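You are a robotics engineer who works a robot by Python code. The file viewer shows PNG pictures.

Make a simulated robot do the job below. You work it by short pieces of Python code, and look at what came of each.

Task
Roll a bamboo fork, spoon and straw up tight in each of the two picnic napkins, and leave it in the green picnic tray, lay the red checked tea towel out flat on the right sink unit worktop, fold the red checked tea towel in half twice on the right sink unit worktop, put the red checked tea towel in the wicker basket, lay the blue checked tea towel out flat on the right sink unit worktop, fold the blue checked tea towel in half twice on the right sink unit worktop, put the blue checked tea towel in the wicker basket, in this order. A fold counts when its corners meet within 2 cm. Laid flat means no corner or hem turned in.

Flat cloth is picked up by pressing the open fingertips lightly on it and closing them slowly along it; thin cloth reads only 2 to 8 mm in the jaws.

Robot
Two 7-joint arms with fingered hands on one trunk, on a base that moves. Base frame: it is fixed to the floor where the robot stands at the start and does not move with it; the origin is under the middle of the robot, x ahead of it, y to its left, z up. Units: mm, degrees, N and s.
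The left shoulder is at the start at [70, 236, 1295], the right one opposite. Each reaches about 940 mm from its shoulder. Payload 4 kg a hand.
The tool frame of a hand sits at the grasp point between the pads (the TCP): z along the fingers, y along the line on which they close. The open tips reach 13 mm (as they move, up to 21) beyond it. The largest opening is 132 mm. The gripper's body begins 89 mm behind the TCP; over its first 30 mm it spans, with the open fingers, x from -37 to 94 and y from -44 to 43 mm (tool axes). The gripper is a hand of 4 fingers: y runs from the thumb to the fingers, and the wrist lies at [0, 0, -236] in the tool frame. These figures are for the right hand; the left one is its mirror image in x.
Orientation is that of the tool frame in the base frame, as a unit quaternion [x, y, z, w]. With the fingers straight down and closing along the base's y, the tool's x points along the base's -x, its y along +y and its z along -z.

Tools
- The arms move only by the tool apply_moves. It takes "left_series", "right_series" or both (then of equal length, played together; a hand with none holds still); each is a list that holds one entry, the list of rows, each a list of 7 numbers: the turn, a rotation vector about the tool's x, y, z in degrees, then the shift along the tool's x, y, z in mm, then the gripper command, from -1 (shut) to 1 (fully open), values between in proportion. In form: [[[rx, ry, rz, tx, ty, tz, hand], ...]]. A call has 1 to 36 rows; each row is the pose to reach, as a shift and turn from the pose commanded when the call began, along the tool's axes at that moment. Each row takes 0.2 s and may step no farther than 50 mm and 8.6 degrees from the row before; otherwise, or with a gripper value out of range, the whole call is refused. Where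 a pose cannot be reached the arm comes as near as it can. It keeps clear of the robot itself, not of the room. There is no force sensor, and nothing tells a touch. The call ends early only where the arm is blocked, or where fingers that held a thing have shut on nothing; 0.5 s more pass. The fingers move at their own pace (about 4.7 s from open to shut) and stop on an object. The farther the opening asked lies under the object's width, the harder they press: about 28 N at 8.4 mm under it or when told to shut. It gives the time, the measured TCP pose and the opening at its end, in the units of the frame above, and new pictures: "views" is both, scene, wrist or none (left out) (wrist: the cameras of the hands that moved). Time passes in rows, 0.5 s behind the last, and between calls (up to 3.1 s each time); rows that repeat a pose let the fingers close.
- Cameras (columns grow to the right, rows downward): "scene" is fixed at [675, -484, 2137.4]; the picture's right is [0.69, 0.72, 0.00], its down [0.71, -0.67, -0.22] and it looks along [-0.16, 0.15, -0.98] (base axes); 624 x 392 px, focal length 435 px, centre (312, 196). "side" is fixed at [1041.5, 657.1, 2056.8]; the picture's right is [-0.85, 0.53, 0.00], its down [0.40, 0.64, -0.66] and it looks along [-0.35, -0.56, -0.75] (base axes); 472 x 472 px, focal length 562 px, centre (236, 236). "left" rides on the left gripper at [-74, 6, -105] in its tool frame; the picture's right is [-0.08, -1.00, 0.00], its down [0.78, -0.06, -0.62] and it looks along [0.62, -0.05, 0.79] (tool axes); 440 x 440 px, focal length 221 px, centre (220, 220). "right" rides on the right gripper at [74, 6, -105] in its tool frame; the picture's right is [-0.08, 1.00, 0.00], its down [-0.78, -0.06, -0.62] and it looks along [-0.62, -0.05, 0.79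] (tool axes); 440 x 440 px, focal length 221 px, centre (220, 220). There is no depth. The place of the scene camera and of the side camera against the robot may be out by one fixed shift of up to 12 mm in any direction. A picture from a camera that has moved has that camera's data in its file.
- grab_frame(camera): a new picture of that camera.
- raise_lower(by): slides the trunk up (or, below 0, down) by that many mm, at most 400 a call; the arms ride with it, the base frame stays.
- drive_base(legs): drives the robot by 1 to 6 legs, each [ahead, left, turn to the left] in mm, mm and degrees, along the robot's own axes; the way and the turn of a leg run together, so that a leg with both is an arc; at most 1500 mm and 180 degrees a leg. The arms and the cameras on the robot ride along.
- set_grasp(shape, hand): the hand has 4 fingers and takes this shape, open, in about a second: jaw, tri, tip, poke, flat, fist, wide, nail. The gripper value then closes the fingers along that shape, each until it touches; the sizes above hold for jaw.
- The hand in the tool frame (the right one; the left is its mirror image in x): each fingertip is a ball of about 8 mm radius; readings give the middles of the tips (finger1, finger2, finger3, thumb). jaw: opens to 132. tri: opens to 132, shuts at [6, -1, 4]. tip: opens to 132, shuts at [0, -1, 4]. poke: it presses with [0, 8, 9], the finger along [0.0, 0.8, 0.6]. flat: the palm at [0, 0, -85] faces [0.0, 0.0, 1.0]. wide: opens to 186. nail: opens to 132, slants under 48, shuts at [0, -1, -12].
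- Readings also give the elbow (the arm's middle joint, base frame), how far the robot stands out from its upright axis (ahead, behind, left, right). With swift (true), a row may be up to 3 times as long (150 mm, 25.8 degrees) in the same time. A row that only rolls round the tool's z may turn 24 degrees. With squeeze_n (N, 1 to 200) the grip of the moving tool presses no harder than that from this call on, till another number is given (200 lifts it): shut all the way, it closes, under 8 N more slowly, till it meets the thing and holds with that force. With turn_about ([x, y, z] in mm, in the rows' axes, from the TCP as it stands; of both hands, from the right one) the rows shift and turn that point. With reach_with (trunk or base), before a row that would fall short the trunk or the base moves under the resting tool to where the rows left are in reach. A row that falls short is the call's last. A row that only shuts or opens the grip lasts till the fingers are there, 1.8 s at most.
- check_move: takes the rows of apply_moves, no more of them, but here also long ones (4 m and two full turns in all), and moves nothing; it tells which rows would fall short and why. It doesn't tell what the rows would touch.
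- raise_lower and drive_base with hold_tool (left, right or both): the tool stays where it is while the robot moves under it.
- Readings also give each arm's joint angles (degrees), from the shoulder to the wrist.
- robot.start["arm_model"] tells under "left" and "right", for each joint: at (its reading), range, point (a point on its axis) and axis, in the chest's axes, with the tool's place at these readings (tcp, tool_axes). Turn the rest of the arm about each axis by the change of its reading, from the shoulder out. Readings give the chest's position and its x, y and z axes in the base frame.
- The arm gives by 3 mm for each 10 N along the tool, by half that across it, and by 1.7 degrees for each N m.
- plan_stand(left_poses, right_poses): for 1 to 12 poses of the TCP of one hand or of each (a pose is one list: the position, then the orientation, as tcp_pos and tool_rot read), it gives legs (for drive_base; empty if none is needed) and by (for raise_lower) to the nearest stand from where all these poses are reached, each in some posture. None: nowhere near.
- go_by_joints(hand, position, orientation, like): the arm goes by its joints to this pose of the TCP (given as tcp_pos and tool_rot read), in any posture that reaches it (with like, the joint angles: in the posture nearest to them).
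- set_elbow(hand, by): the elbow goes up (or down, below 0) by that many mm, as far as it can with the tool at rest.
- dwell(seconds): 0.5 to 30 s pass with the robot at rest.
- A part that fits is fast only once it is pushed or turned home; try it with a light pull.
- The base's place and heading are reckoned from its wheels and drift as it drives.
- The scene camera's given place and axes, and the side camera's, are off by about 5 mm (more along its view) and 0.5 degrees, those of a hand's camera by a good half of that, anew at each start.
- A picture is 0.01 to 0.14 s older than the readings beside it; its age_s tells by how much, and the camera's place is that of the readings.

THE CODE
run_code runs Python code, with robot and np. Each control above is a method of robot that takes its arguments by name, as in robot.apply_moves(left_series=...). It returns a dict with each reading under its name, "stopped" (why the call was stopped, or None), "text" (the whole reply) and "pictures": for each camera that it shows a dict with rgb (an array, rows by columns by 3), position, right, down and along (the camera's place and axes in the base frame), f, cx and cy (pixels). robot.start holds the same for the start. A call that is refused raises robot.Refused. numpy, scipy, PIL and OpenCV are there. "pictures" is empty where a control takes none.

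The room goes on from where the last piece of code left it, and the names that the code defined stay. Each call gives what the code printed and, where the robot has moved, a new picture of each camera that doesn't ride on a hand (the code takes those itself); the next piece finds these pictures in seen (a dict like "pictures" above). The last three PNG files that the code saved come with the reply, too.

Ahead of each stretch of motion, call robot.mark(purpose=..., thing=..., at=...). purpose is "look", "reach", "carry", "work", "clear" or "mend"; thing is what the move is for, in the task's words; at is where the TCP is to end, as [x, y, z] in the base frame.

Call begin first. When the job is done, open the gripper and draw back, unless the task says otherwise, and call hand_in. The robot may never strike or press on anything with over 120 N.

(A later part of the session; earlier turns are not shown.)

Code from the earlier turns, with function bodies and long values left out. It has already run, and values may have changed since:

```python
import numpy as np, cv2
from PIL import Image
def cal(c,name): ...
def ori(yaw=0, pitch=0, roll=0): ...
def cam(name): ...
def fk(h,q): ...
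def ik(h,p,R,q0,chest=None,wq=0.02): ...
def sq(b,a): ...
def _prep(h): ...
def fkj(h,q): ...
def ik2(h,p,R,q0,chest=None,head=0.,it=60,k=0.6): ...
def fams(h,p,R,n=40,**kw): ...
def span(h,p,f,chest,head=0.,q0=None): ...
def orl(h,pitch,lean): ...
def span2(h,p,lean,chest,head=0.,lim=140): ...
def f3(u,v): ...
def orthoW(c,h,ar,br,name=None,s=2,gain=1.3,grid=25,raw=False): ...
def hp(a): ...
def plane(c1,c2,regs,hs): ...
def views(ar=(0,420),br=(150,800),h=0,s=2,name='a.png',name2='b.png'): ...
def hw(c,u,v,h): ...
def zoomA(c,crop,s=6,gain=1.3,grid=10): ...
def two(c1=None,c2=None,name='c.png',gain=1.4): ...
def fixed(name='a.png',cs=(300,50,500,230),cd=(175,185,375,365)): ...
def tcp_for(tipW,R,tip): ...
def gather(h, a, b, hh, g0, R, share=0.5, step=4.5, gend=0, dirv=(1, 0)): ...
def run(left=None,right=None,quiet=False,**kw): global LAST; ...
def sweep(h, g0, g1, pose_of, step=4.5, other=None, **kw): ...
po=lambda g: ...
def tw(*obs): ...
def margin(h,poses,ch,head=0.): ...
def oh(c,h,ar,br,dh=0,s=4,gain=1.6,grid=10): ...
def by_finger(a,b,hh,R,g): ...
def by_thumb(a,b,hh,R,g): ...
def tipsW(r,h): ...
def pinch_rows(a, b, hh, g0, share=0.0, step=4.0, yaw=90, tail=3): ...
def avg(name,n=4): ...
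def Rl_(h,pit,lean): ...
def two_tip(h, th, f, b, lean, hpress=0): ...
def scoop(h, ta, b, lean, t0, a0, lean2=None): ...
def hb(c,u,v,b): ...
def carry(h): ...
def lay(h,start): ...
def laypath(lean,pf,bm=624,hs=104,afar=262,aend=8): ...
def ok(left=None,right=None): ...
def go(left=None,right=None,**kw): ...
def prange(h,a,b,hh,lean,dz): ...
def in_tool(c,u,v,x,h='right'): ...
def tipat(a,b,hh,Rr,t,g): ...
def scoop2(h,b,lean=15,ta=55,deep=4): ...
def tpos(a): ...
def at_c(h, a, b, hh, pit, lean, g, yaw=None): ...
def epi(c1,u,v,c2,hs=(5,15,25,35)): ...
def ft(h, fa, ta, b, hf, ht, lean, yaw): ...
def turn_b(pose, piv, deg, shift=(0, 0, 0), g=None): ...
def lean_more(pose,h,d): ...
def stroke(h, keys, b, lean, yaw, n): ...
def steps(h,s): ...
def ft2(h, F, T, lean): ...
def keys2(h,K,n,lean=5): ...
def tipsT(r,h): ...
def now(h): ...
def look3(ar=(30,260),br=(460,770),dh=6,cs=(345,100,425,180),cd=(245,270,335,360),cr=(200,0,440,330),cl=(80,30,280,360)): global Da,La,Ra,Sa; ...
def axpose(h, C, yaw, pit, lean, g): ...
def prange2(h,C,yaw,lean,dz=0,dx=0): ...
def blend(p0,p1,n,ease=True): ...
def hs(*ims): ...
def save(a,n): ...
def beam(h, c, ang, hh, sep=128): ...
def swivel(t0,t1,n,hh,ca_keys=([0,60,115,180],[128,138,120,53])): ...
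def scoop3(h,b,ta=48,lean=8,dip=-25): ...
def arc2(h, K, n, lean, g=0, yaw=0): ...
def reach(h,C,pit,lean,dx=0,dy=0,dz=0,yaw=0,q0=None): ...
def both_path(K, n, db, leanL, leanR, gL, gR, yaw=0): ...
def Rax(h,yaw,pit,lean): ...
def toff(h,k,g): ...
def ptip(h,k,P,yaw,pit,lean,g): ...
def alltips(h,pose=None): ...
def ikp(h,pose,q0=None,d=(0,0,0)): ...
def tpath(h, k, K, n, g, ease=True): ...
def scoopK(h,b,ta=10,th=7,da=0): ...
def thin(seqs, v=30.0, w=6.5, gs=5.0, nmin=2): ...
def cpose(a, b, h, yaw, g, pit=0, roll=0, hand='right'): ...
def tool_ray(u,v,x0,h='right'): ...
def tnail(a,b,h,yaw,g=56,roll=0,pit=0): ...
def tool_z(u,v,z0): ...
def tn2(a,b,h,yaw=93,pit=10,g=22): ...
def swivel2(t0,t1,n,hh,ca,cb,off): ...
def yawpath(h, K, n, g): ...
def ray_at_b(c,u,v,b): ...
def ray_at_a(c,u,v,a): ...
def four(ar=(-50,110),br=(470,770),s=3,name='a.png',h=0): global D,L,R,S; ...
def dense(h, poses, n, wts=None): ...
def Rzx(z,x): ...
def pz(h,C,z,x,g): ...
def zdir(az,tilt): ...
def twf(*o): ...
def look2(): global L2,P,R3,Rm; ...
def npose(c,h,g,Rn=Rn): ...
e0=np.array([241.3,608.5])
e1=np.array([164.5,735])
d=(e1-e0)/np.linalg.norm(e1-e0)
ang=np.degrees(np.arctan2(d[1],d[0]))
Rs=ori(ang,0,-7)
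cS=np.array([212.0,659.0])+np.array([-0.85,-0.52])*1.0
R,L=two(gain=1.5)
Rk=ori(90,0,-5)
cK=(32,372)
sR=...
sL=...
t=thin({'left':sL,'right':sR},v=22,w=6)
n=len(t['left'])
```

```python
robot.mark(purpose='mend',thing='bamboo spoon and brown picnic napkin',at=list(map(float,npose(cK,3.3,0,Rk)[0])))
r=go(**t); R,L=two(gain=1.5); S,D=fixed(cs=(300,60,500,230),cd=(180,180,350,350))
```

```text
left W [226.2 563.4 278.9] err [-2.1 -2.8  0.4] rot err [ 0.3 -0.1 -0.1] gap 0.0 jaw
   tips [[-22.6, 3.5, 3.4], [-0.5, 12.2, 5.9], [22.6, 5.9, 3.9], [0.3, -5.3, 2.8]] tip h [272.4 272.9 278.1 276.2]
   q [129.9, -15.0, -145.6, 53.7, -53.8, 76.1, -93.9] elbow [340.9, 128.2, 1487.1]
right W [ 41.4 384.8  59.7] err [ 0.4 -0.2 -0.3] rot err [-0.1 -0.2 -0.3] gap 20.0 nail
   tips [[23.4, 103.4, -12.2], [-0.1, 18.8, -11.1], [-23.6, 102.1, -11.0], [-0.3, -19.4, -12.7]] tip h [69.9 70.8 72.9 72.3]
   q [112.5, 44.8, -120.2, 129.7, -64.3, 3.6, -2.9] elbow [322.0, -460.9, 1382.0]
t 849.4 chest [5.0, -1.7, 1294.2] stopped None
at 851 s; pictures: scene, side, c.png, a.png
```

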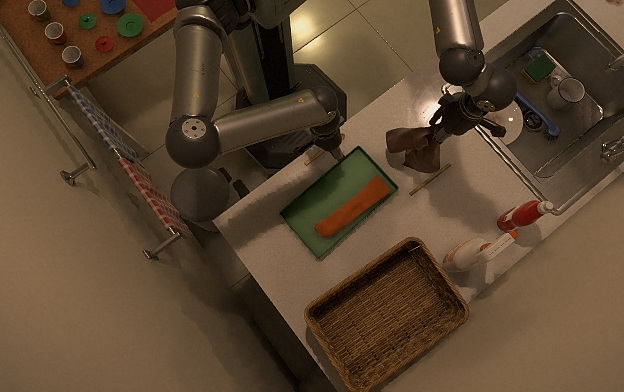

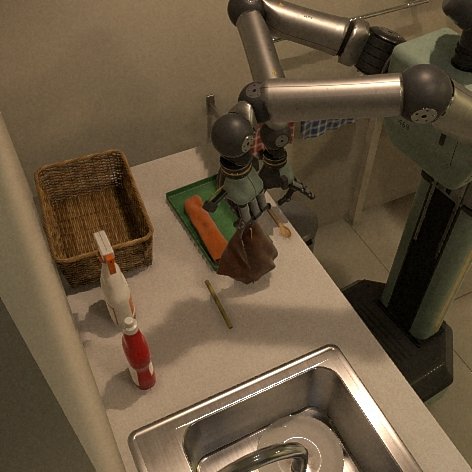

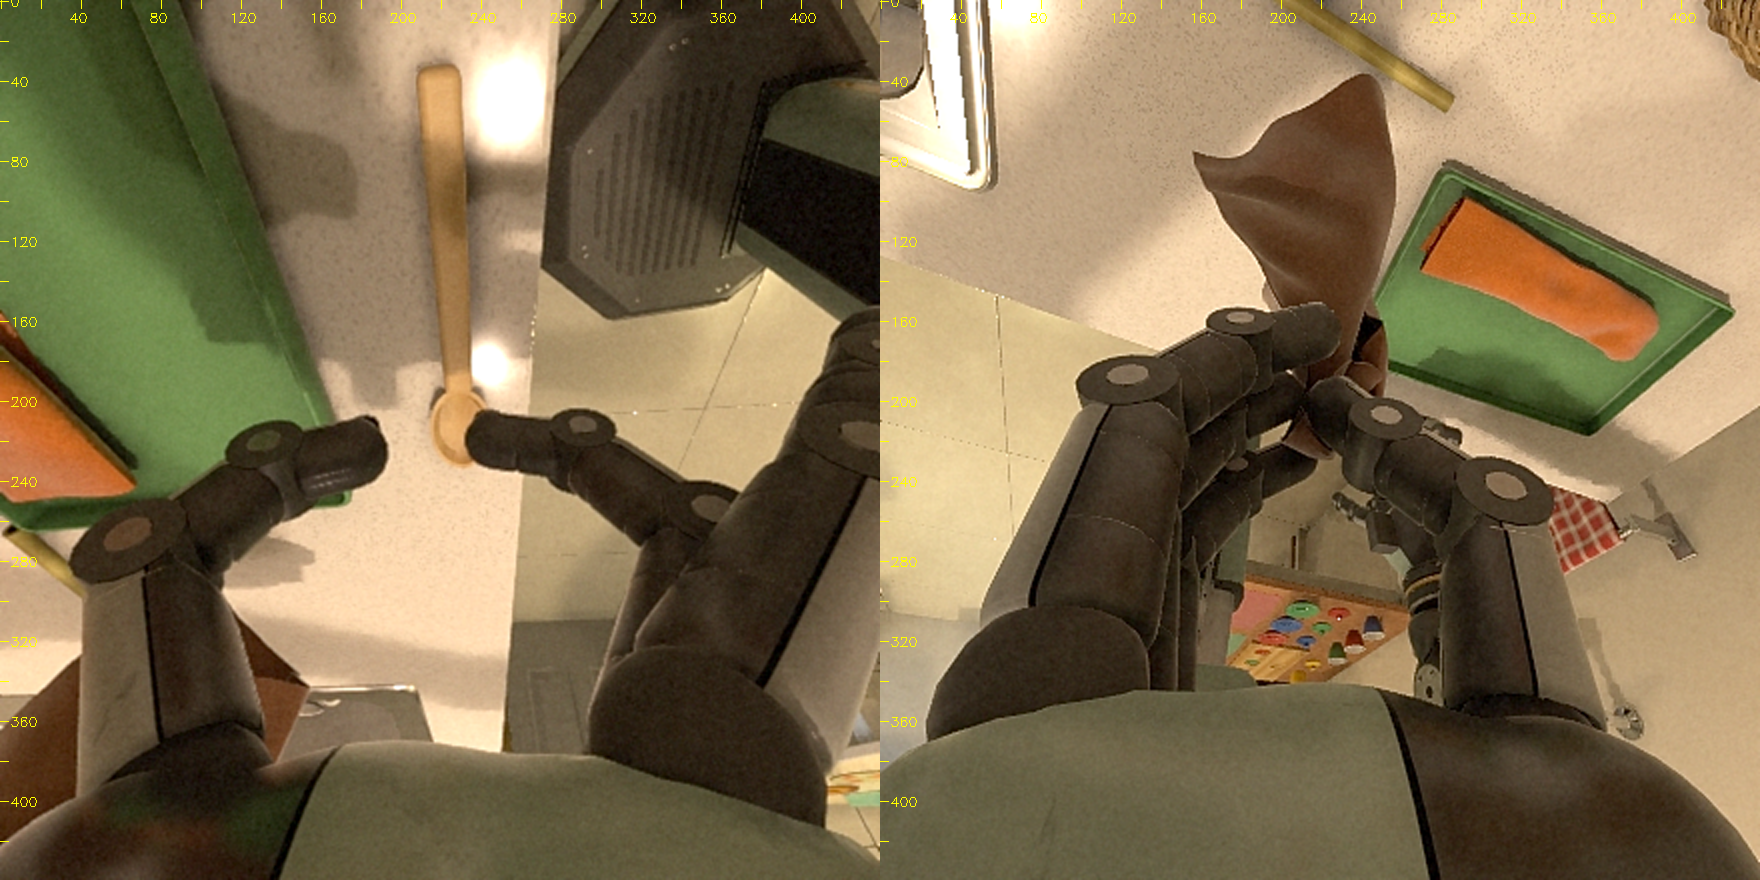

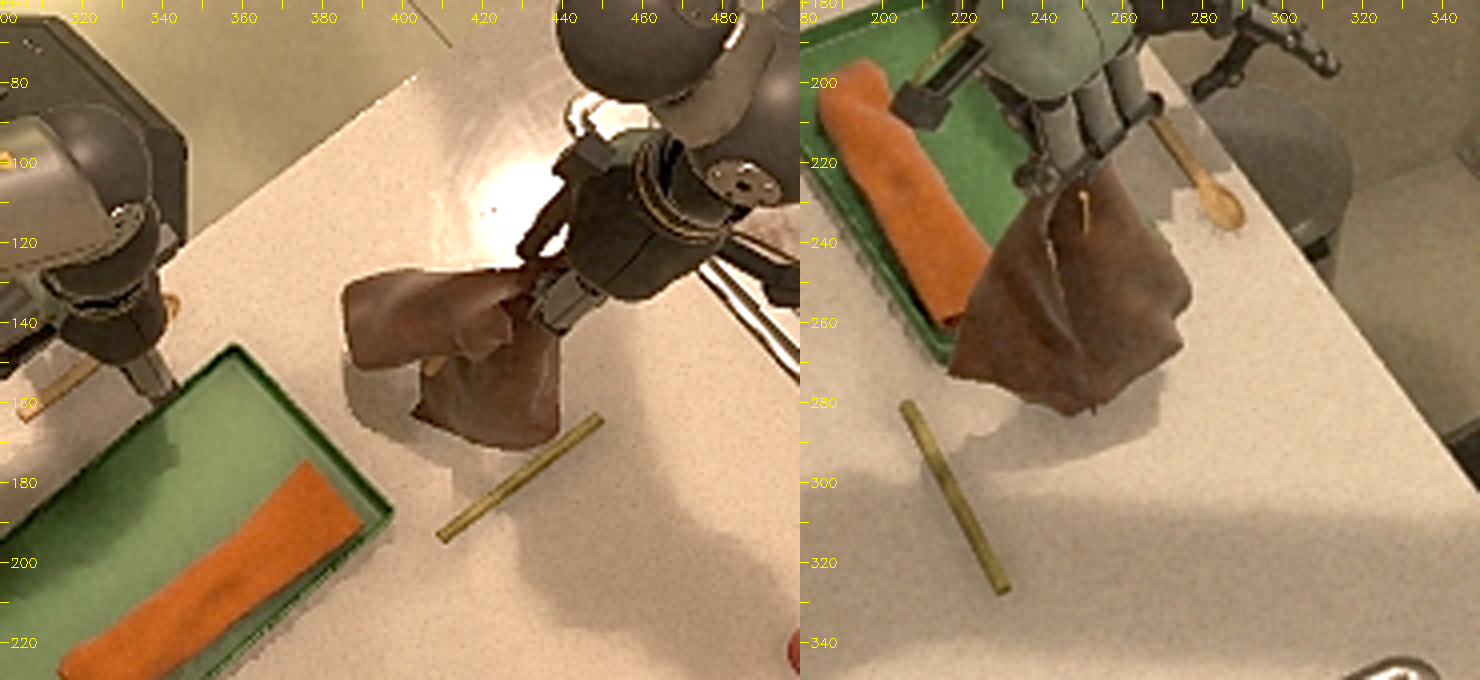

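```python
sL=dense('left',[axpose('left',(205,600,215),-70,0,8,0),axpose('left',(160,665,135),-66,0,8,0),axpose('left',(115,730,70),-55,0,10,0),axpose('left',(100,752,48),-45,0,10,0)],200)
pR=npose((150,490),95,20,ori(115,0,-7))
sR=dense('right',[npose((70,420),85,20,ori(95,0,-7)),pR],200,wts=[7,3])
t=thin({'left':sL,'right':sR},v=20,w=6)
robot.mark(purpose='mend',thing='brown picnic napkin',at=list(map(float,sL[-1][0])))
r=go(**t); R,L=two(gain=1.5); S,D=fixed(cs=(340,50,510,220),cd=(190,210,360,380))
```

```text
left W [ 99.9 753.   50.3] err [ 0.  -0.3 -0.1] rot err [-0.2  0.2  0. ] gap 0.0 jaw
   tips [[-22.6, 3.5, 3.4], [-0.5, 12.2, 5.9], [22.6, 5.9, 3.9], [0.3, -5.3, 2.8]] tip h [43.  44.4 50.5 47.6]
   q [112.1, 32.8, -127.2, 101.8, -59.4, 22.7, -73.8] elbow [360.0, 403.1, 1392.0]
right W [149.3 489.8  95. ] err [0.2 0.2 0.1] rot err [ 0.  -0.1  0. ] gap 20.0 nail
   tips [[22.2, 103.4, -13.2], [-0.1, 18.8, -11.1], [-23.6, 102.1, -11.0], [-0.3, -19.4, -12.7]] tip h [100.2 105.  103.3 108.6]
   q [112.5, 25.5, -117.5, 103.0, -61.2, 16.6, -31.6] elbow [376.0, -360.0, 1406.2]
t 855.8 chest [5.5, 0.3, 1294.6] stopped None
at 856 s; pictures: scene, side, c.png, a.png
```

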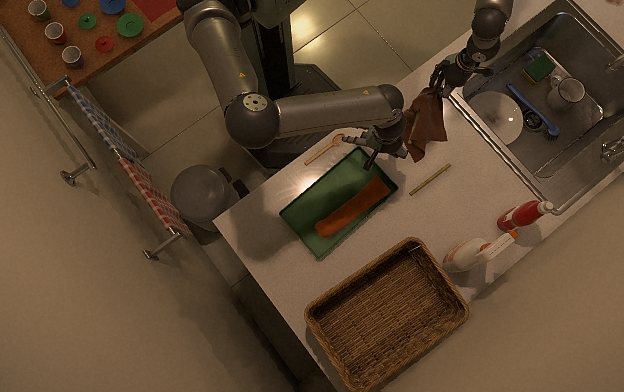

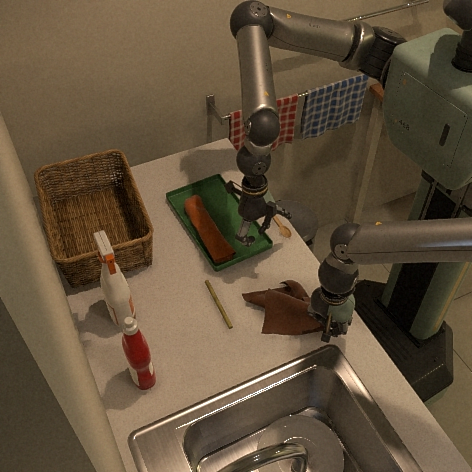

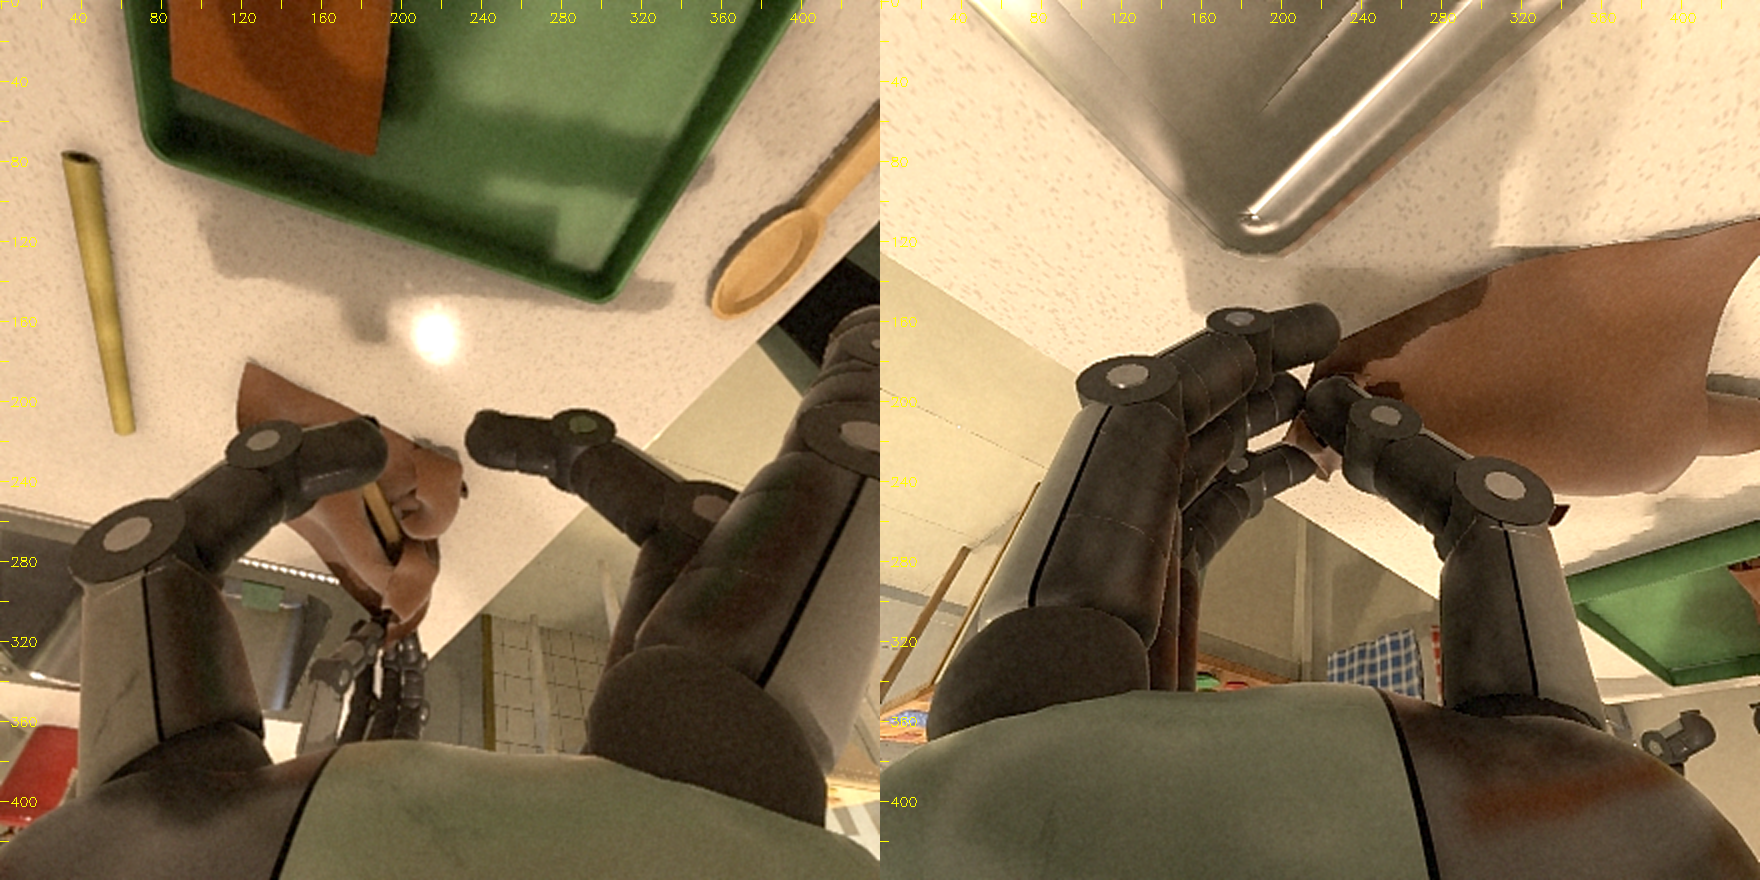

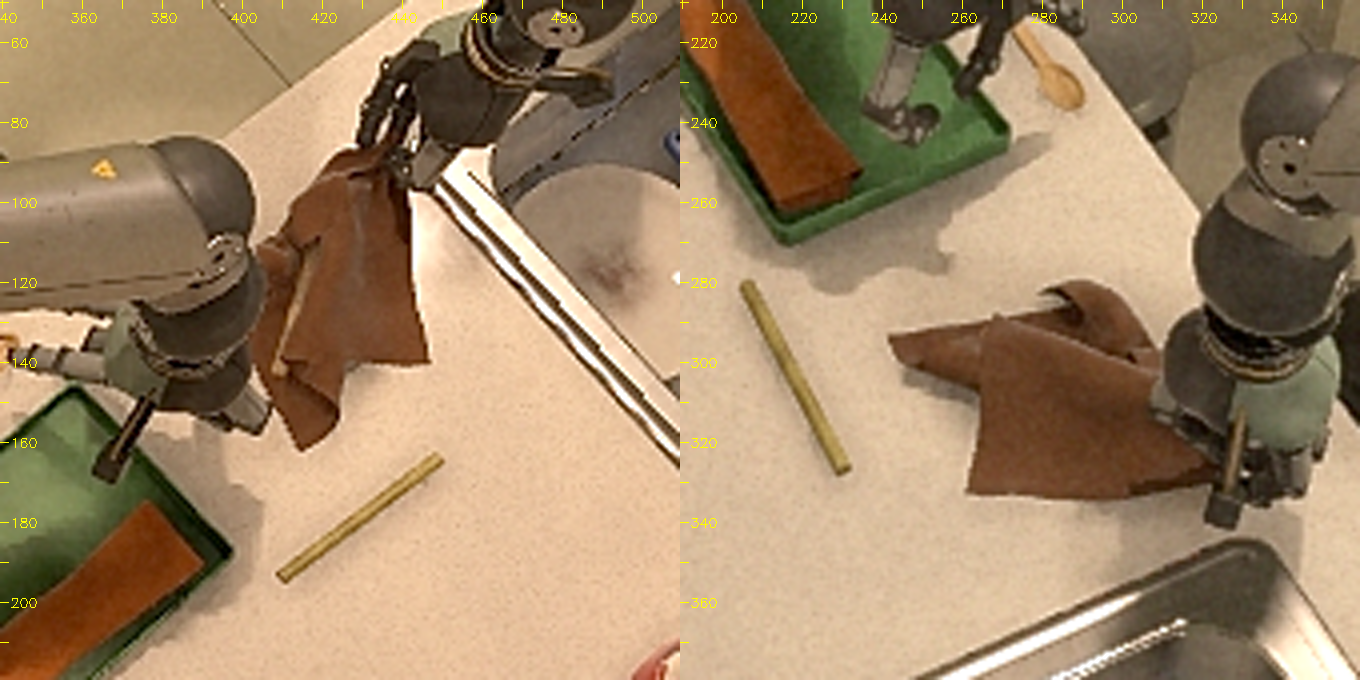

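```python
S=avg('scene',8); Sx=cal(S,'scene'); Rx=cal(avg('right',4),'right')
for h in(5,15,25): print(h,hw(Sx,408.5,143,h),hw(Sx,417.5,110,h))
print(twf((Sx,417.5,110),(Rx,197,271)))
Rf=ori(132,0,-4)
sR=dense('right',[npose((165,560),75,20,ori(126,0,-5)),npose((166,592),55,20,Rf)],100)
t=thin({'right':sR},v=25,w=7)
robot.mark(purpose='mend',thing='bamboo fork',at=list(map(float,sR[-1][0])))
r=go(**t); R,L=two(gain=1.7)
```

```text
5 [170.9 592.6   5. ] [108.3 682.    5. ]
15 [172.3 588.7  15. ] [110.1 677.3  15. ]
25 [173.6 584.7  25. ] [112.  672.7  25. ]
(array([115.1, 673. ,  24.6]), [3.1, 3.1])
right W [165.6 591.5  54.4] err [ 0.3  0.1 -0.6] rot err [0.3 0.2 0.1] gap 20.0 nail
   tips [[22.2, 103.4, -13.2], [-0.1, 18.8, -11.1], [-23.6, 102.1, -11.0], [-0.3, -19.4, -12.7]] tip h [61.2 64.5 61.3 68.1]
   q [107.1, 5.5, -119.2, 85.3, -59.6, 18.9, -45.0] elbow [407.1, -242.1, 1383.0]
t 857.4 chest [5.4, 0.8, 1294.6] stopped None
at 857 s; pictures: scene, side, c.png
```

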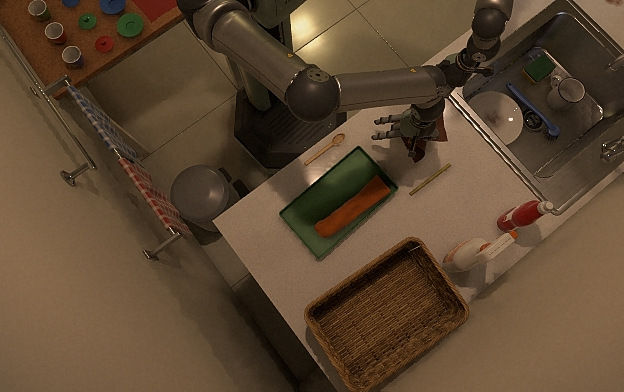

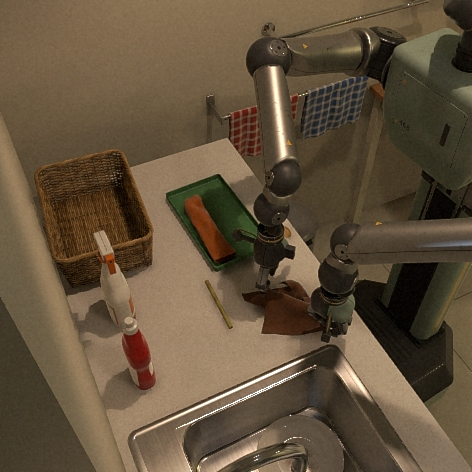

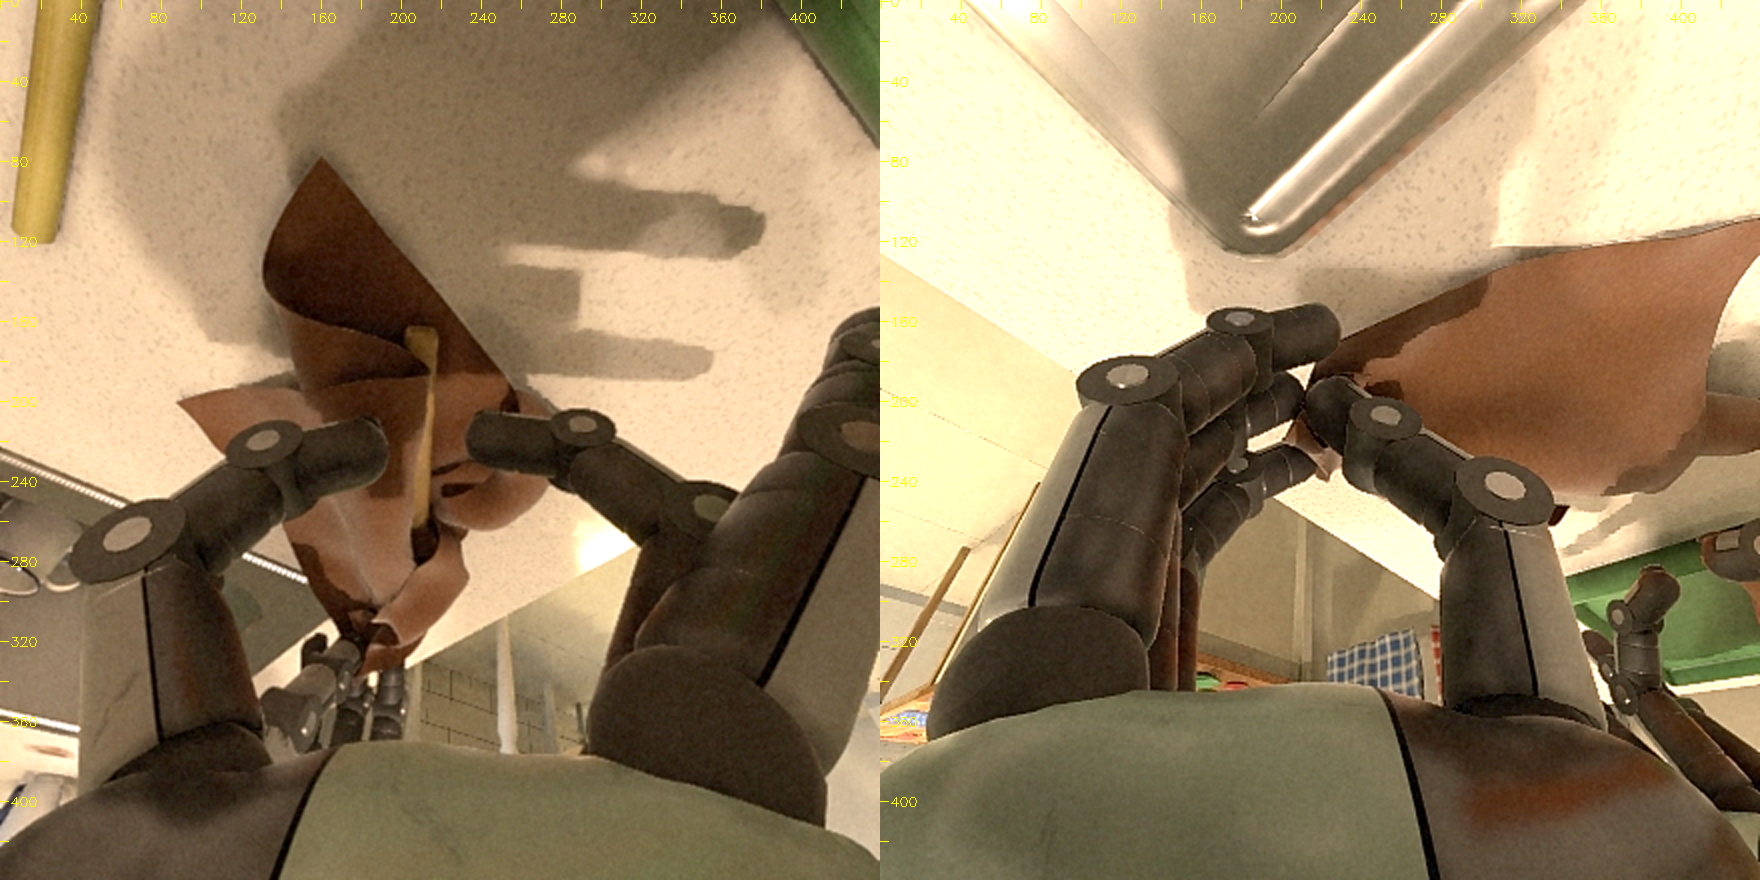

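```python
R2=avg('right',8); Image.fromarray(np.hstack([zoomA(R2,(150,140,280,290),6,3.0),zoomA(S,(395,105,445,165),15,1.9)])).save('b.png'); R2x=cal(R2,'right')
print('end',twf((Sx,408.5,143),(R2x,209,163)),'head',twf((Sx,417.5,110),(R2x,210,264),(Rx,197,271)))
```

```text
end (array([168.4, 603.9, -20.3]), [1.7, 1.7]) head (array([115.1, 673.9,  22.9]), [3.4, 1.1, 2.8])
at 857 s; pictures: b.png
```

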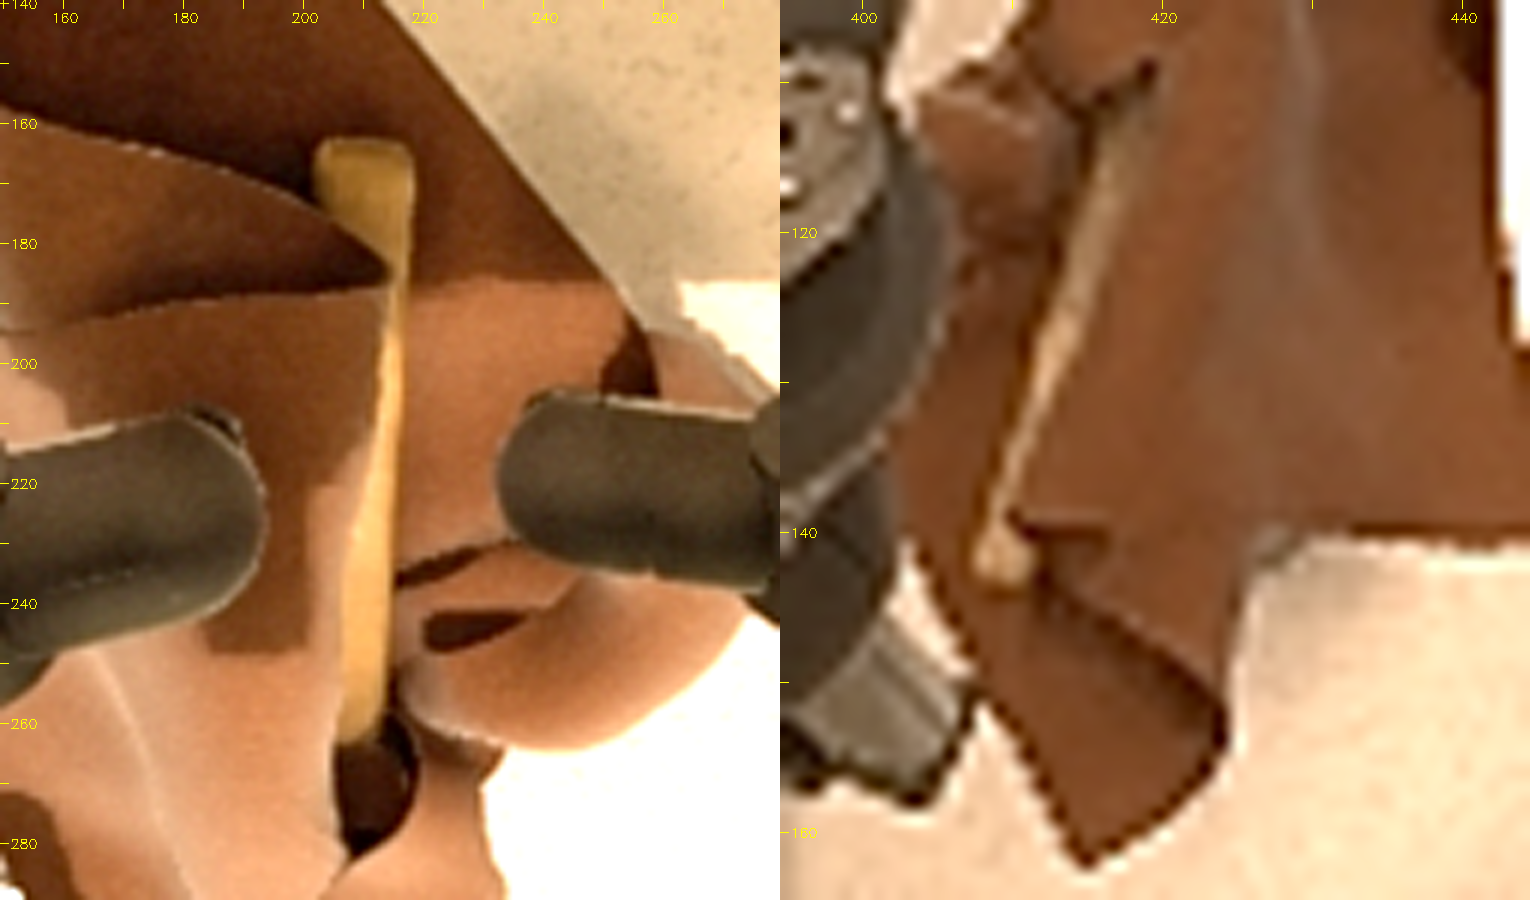

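```python
Rf=ori(125,0,-5); yv=np.array([-0.82,-0.57])  # towards the finger side
print(hw(R2x,212,228,15),hw(R2x,209.5,163,7.5))
cF=np.array([139.0,639.5])
sR=[npose(np.array([158,607])+yv*2,48,20,ori(130,0,-4.5)),npose(np.array([146,629])+yv*5,38,20,ori(127,0,-5)),npose(cF+yv*7,28,20,Rf),npose(cF+yv*7,20,20,Rf),npose(cF+yv*4,15,20,Rf),npose(cF+yv*0,11,21,Rf),npose(cF,7.5,22,Rf)]
r=go(right=sR); R,L=two(gain=1.9)
```

```text
[139.2 638.4  15. ] [175.4 592.3   7.5]
right W [138.1 638.9   7.5] err [-0.1  0.   0. ] rot err [ 0.2  0.2 -0. ] gap 21.3 nail
   tips [[22.2, 103.4, -13.2], [0.4, 18.9, -11.2], [-23.6, 102.1, -11.0], [-0.6, -20.8, -13.6]] tip h [13.7 17.6 14.7 22.2]
   q [101.2, -0.6, -118.8, 82.2, -57.5, 14.5, -34.4] elbow [413.0, -203.9, 1347.0]
t 859.9 chest [5.4, 1.3, 1294.1] stopped None
at 860 s; pictures: scene, side, c.png
```

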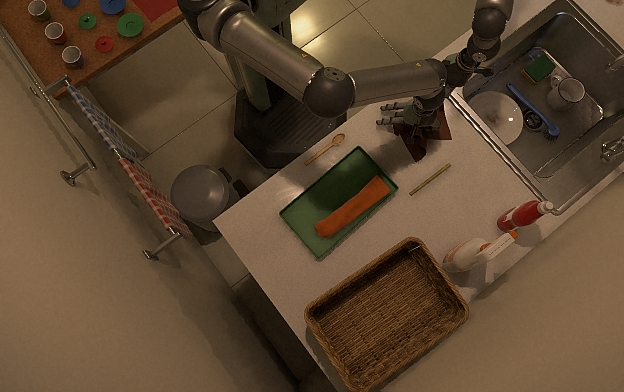

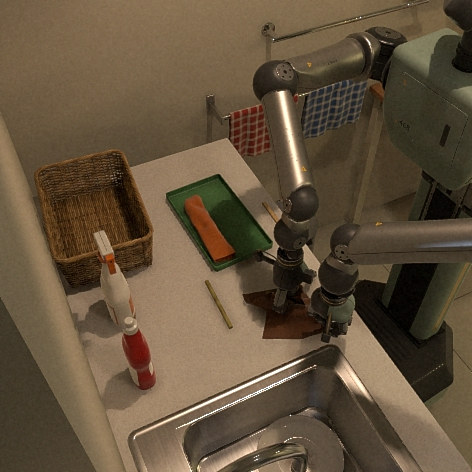

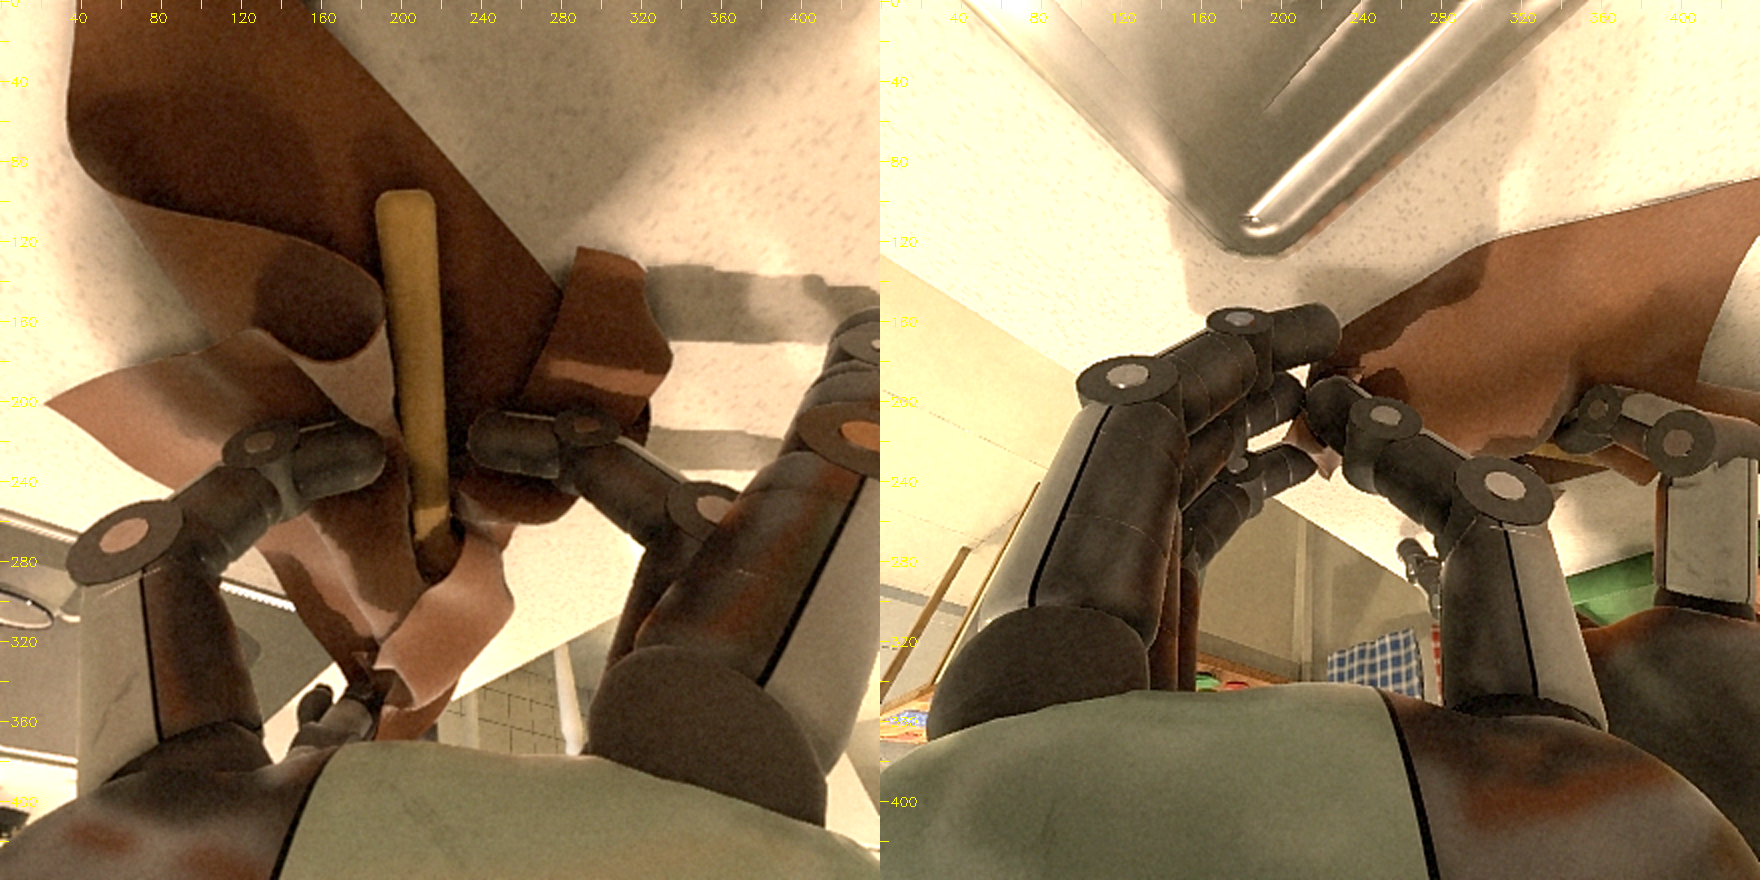

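```python
xv=np.array([0.574,-0.819])
c1=cF-yv*1.5
sR=[npose(cF-yv*3,8.5,22,Rf),npose(c1,9.5,16,Rf),npose(c1,9,8,Rf),npose(c1,9,0,Rf),npose(c1,9,0,Rf)]
r=go(right=sR,squeeze_n=5); R,L=two(gain=1.9)
```

```text
right W [139.4 638.9   9.7] err [-0.  -0.9  0.7] rot err [-0.1  0.2 -0. ] gap 9.2 nail
   tips [[23.1, 92.8, -3.8], [0.3, 10.5, -12.0], [-22.9, 88.9, -1.2], [0.4, -14.6, -14.8]] tip h [ 7.4 21.1  8.1 25.1]
   q [101.4, -0.8, -118.8, 81.6, -57.8, 15.2, -34.8] elbow [413.2, -203.0, 1348.0]
t 864.5 chest [5.0, 1.2, 1294.1] stopped None
at 865 s; pictures: scene, side, c.png
```

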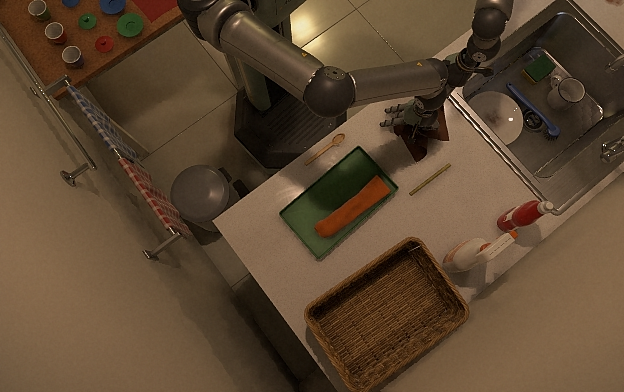

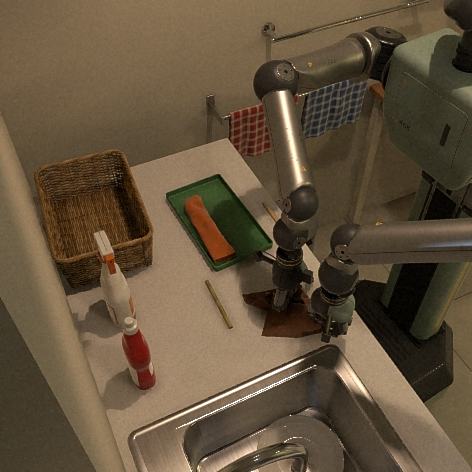

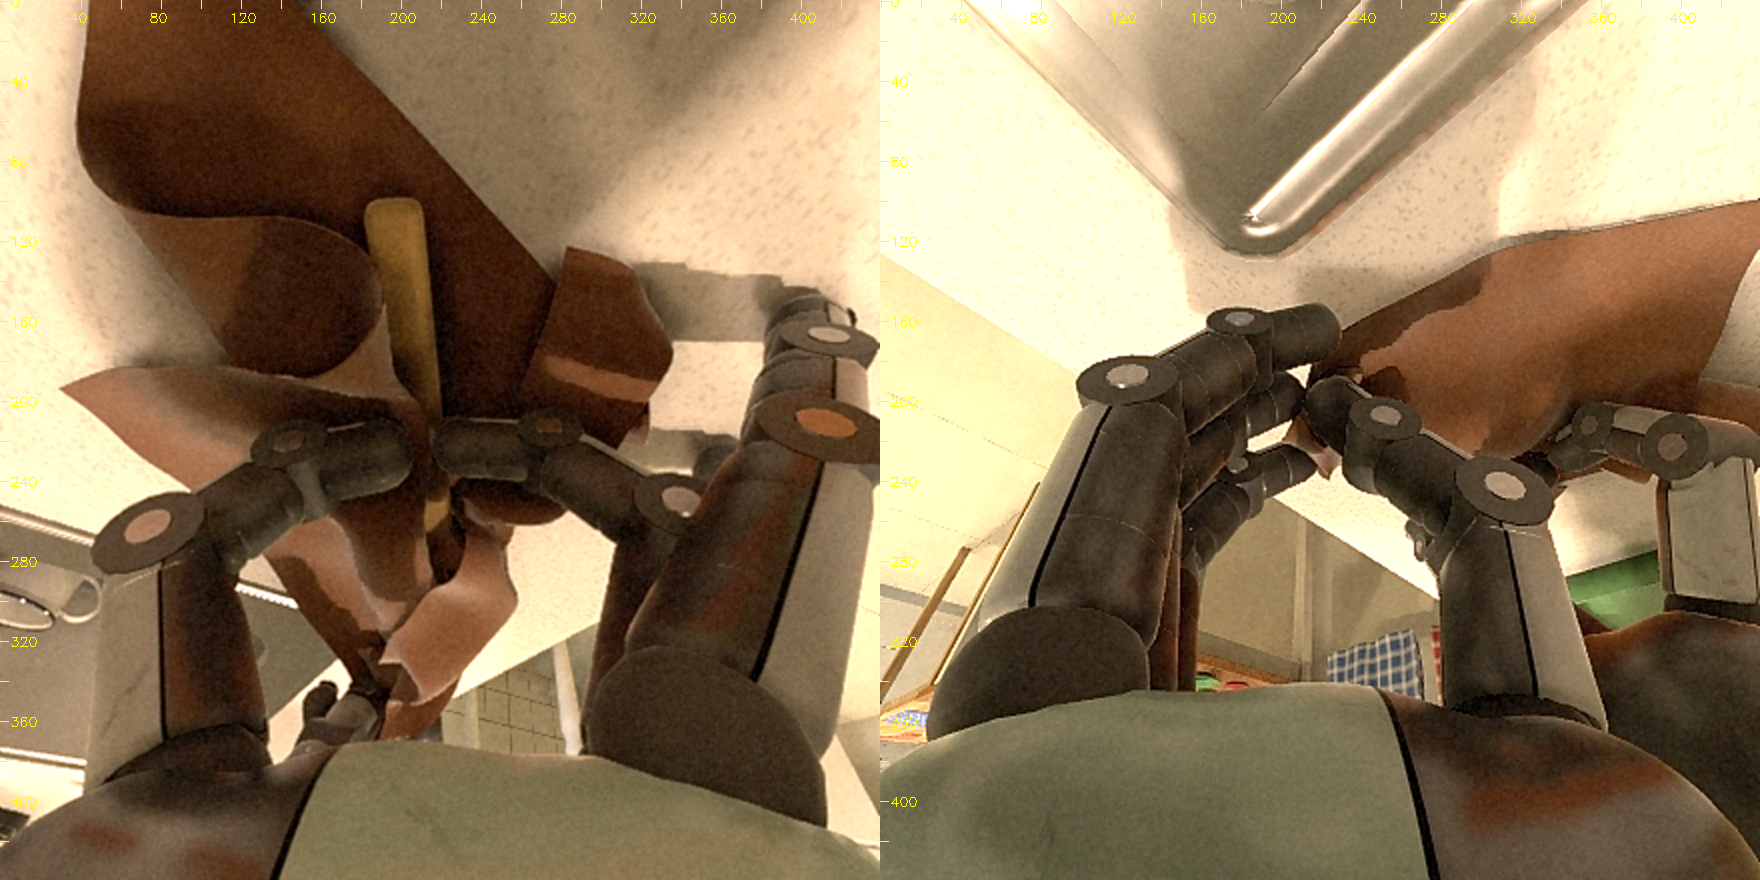

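```python
sR=[npose(c1+xv*s_,h,0,Rf) for s_,h in((1,13),(5,15),(12,16),(20,16),(28,16),(36,16),(42,16))]
r=go(right=sR); R,L=two(gain=1.9)
```

```text
right W [163.8 604.2  16.4] err [ 0.3 -1.1  0.4] rot err [ 0.1  0.1 -0. ] gap 0.0 nail
   tips [[22.8, 82.0, 1.0], [-0.2, 6.6, -11.7], [-22.5, 89.4, -2.4], [0.1, -8.8, -14.0]] tip h [ 9.6 27.7 15.7 30.8]
   q [102.5, 3.9, -119.9, 82.6, -57.4, 15.9, -38.5] elbow [414.2, -232.1, 1355.0]
t 866.9 chest [5.6, 0.9, 1294.1] stopped None
at 867 s; pictures: scene, side, c.png
```

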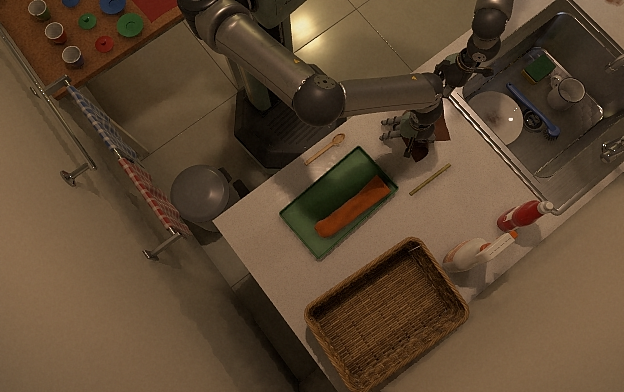

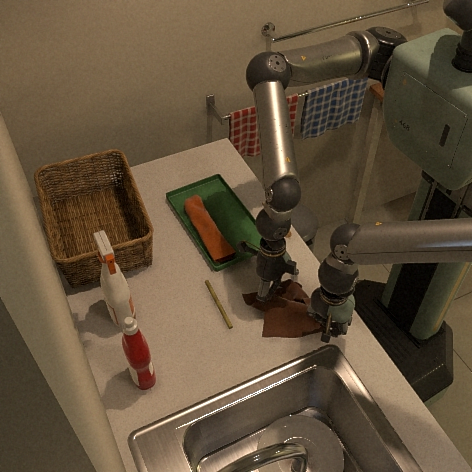

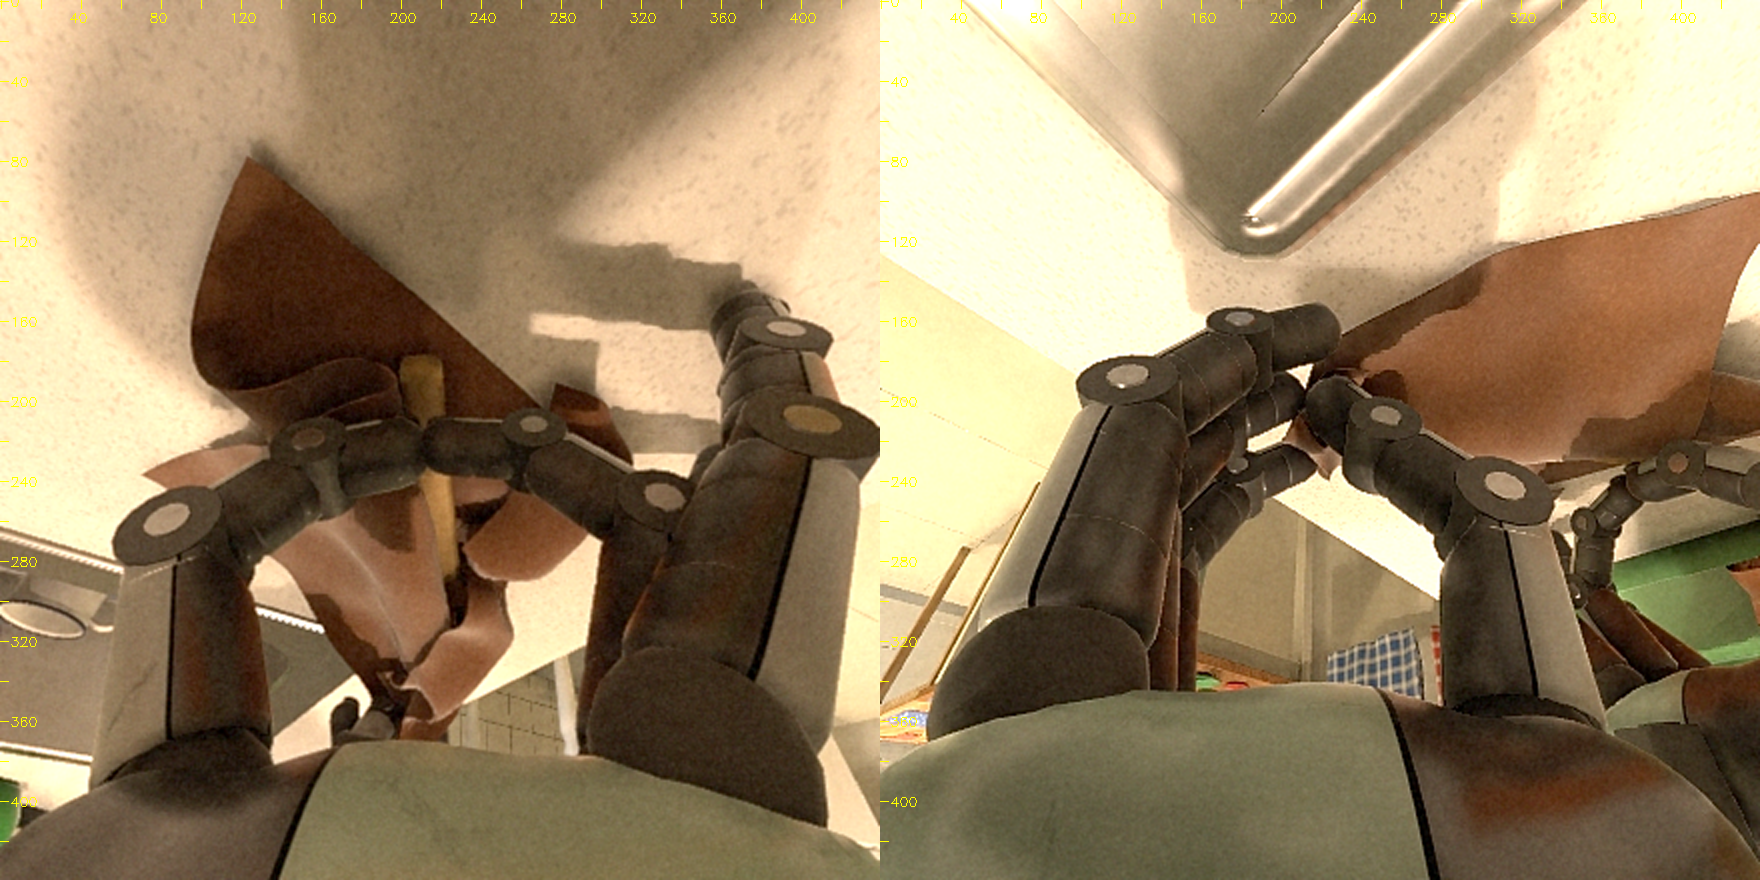

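```python
Rx=cal(avg('right',4),'right'); e=hw(Rx,209.5,178,7.5); q=hw(Rx,222,270,19); print(e,q,np.degrees(np.arctan2(q[1]-e[1],q[0]-e[0])))
Rf=ori(128,0,-3); xv=np.array([0.616,-0.788]); yv=np.array([-0.788,-0.616]); e2=e[:2]+yv*1.0
sR=[npose(e2+xv*s_,h,g,Rf) for s_,h,g in((-6,19,6),(4,19,12),(13,15,17),(17,9,20),(15,6,20),(8,5.5,20),(1,5.5,20),(-6,5.5,20),(-12,5.5,20))]
r=go(right=sR); R,L=two(gain=2.2)
```

```text
[175.2 593.9   7.5] [131.4 653.   19. ] 126.54276379722855
right W [166.9 601.5   5.7] err [ 0.6 -0.6  0.2] rot err [0.2 0.1 0. ] gap 19.1 nail
   tips [[22.8, 102.1, -12.6], [-0.5, 18.2, -12.0], [-22.7, 101.8, -13.5], [0.2, -18.1, -12.8]] tip h [13.8 17.1 16.5 19.1]
   q [101.8, 1.9, -121.4, 80.1, -57.9, 16.6, -42.0] elbow [414.1, -220.0, 1350.0]
t 869.0 chest [5.5, 1.3, 1294.1] stopped None
at 869 s; pictures: scene, side, c.png
```

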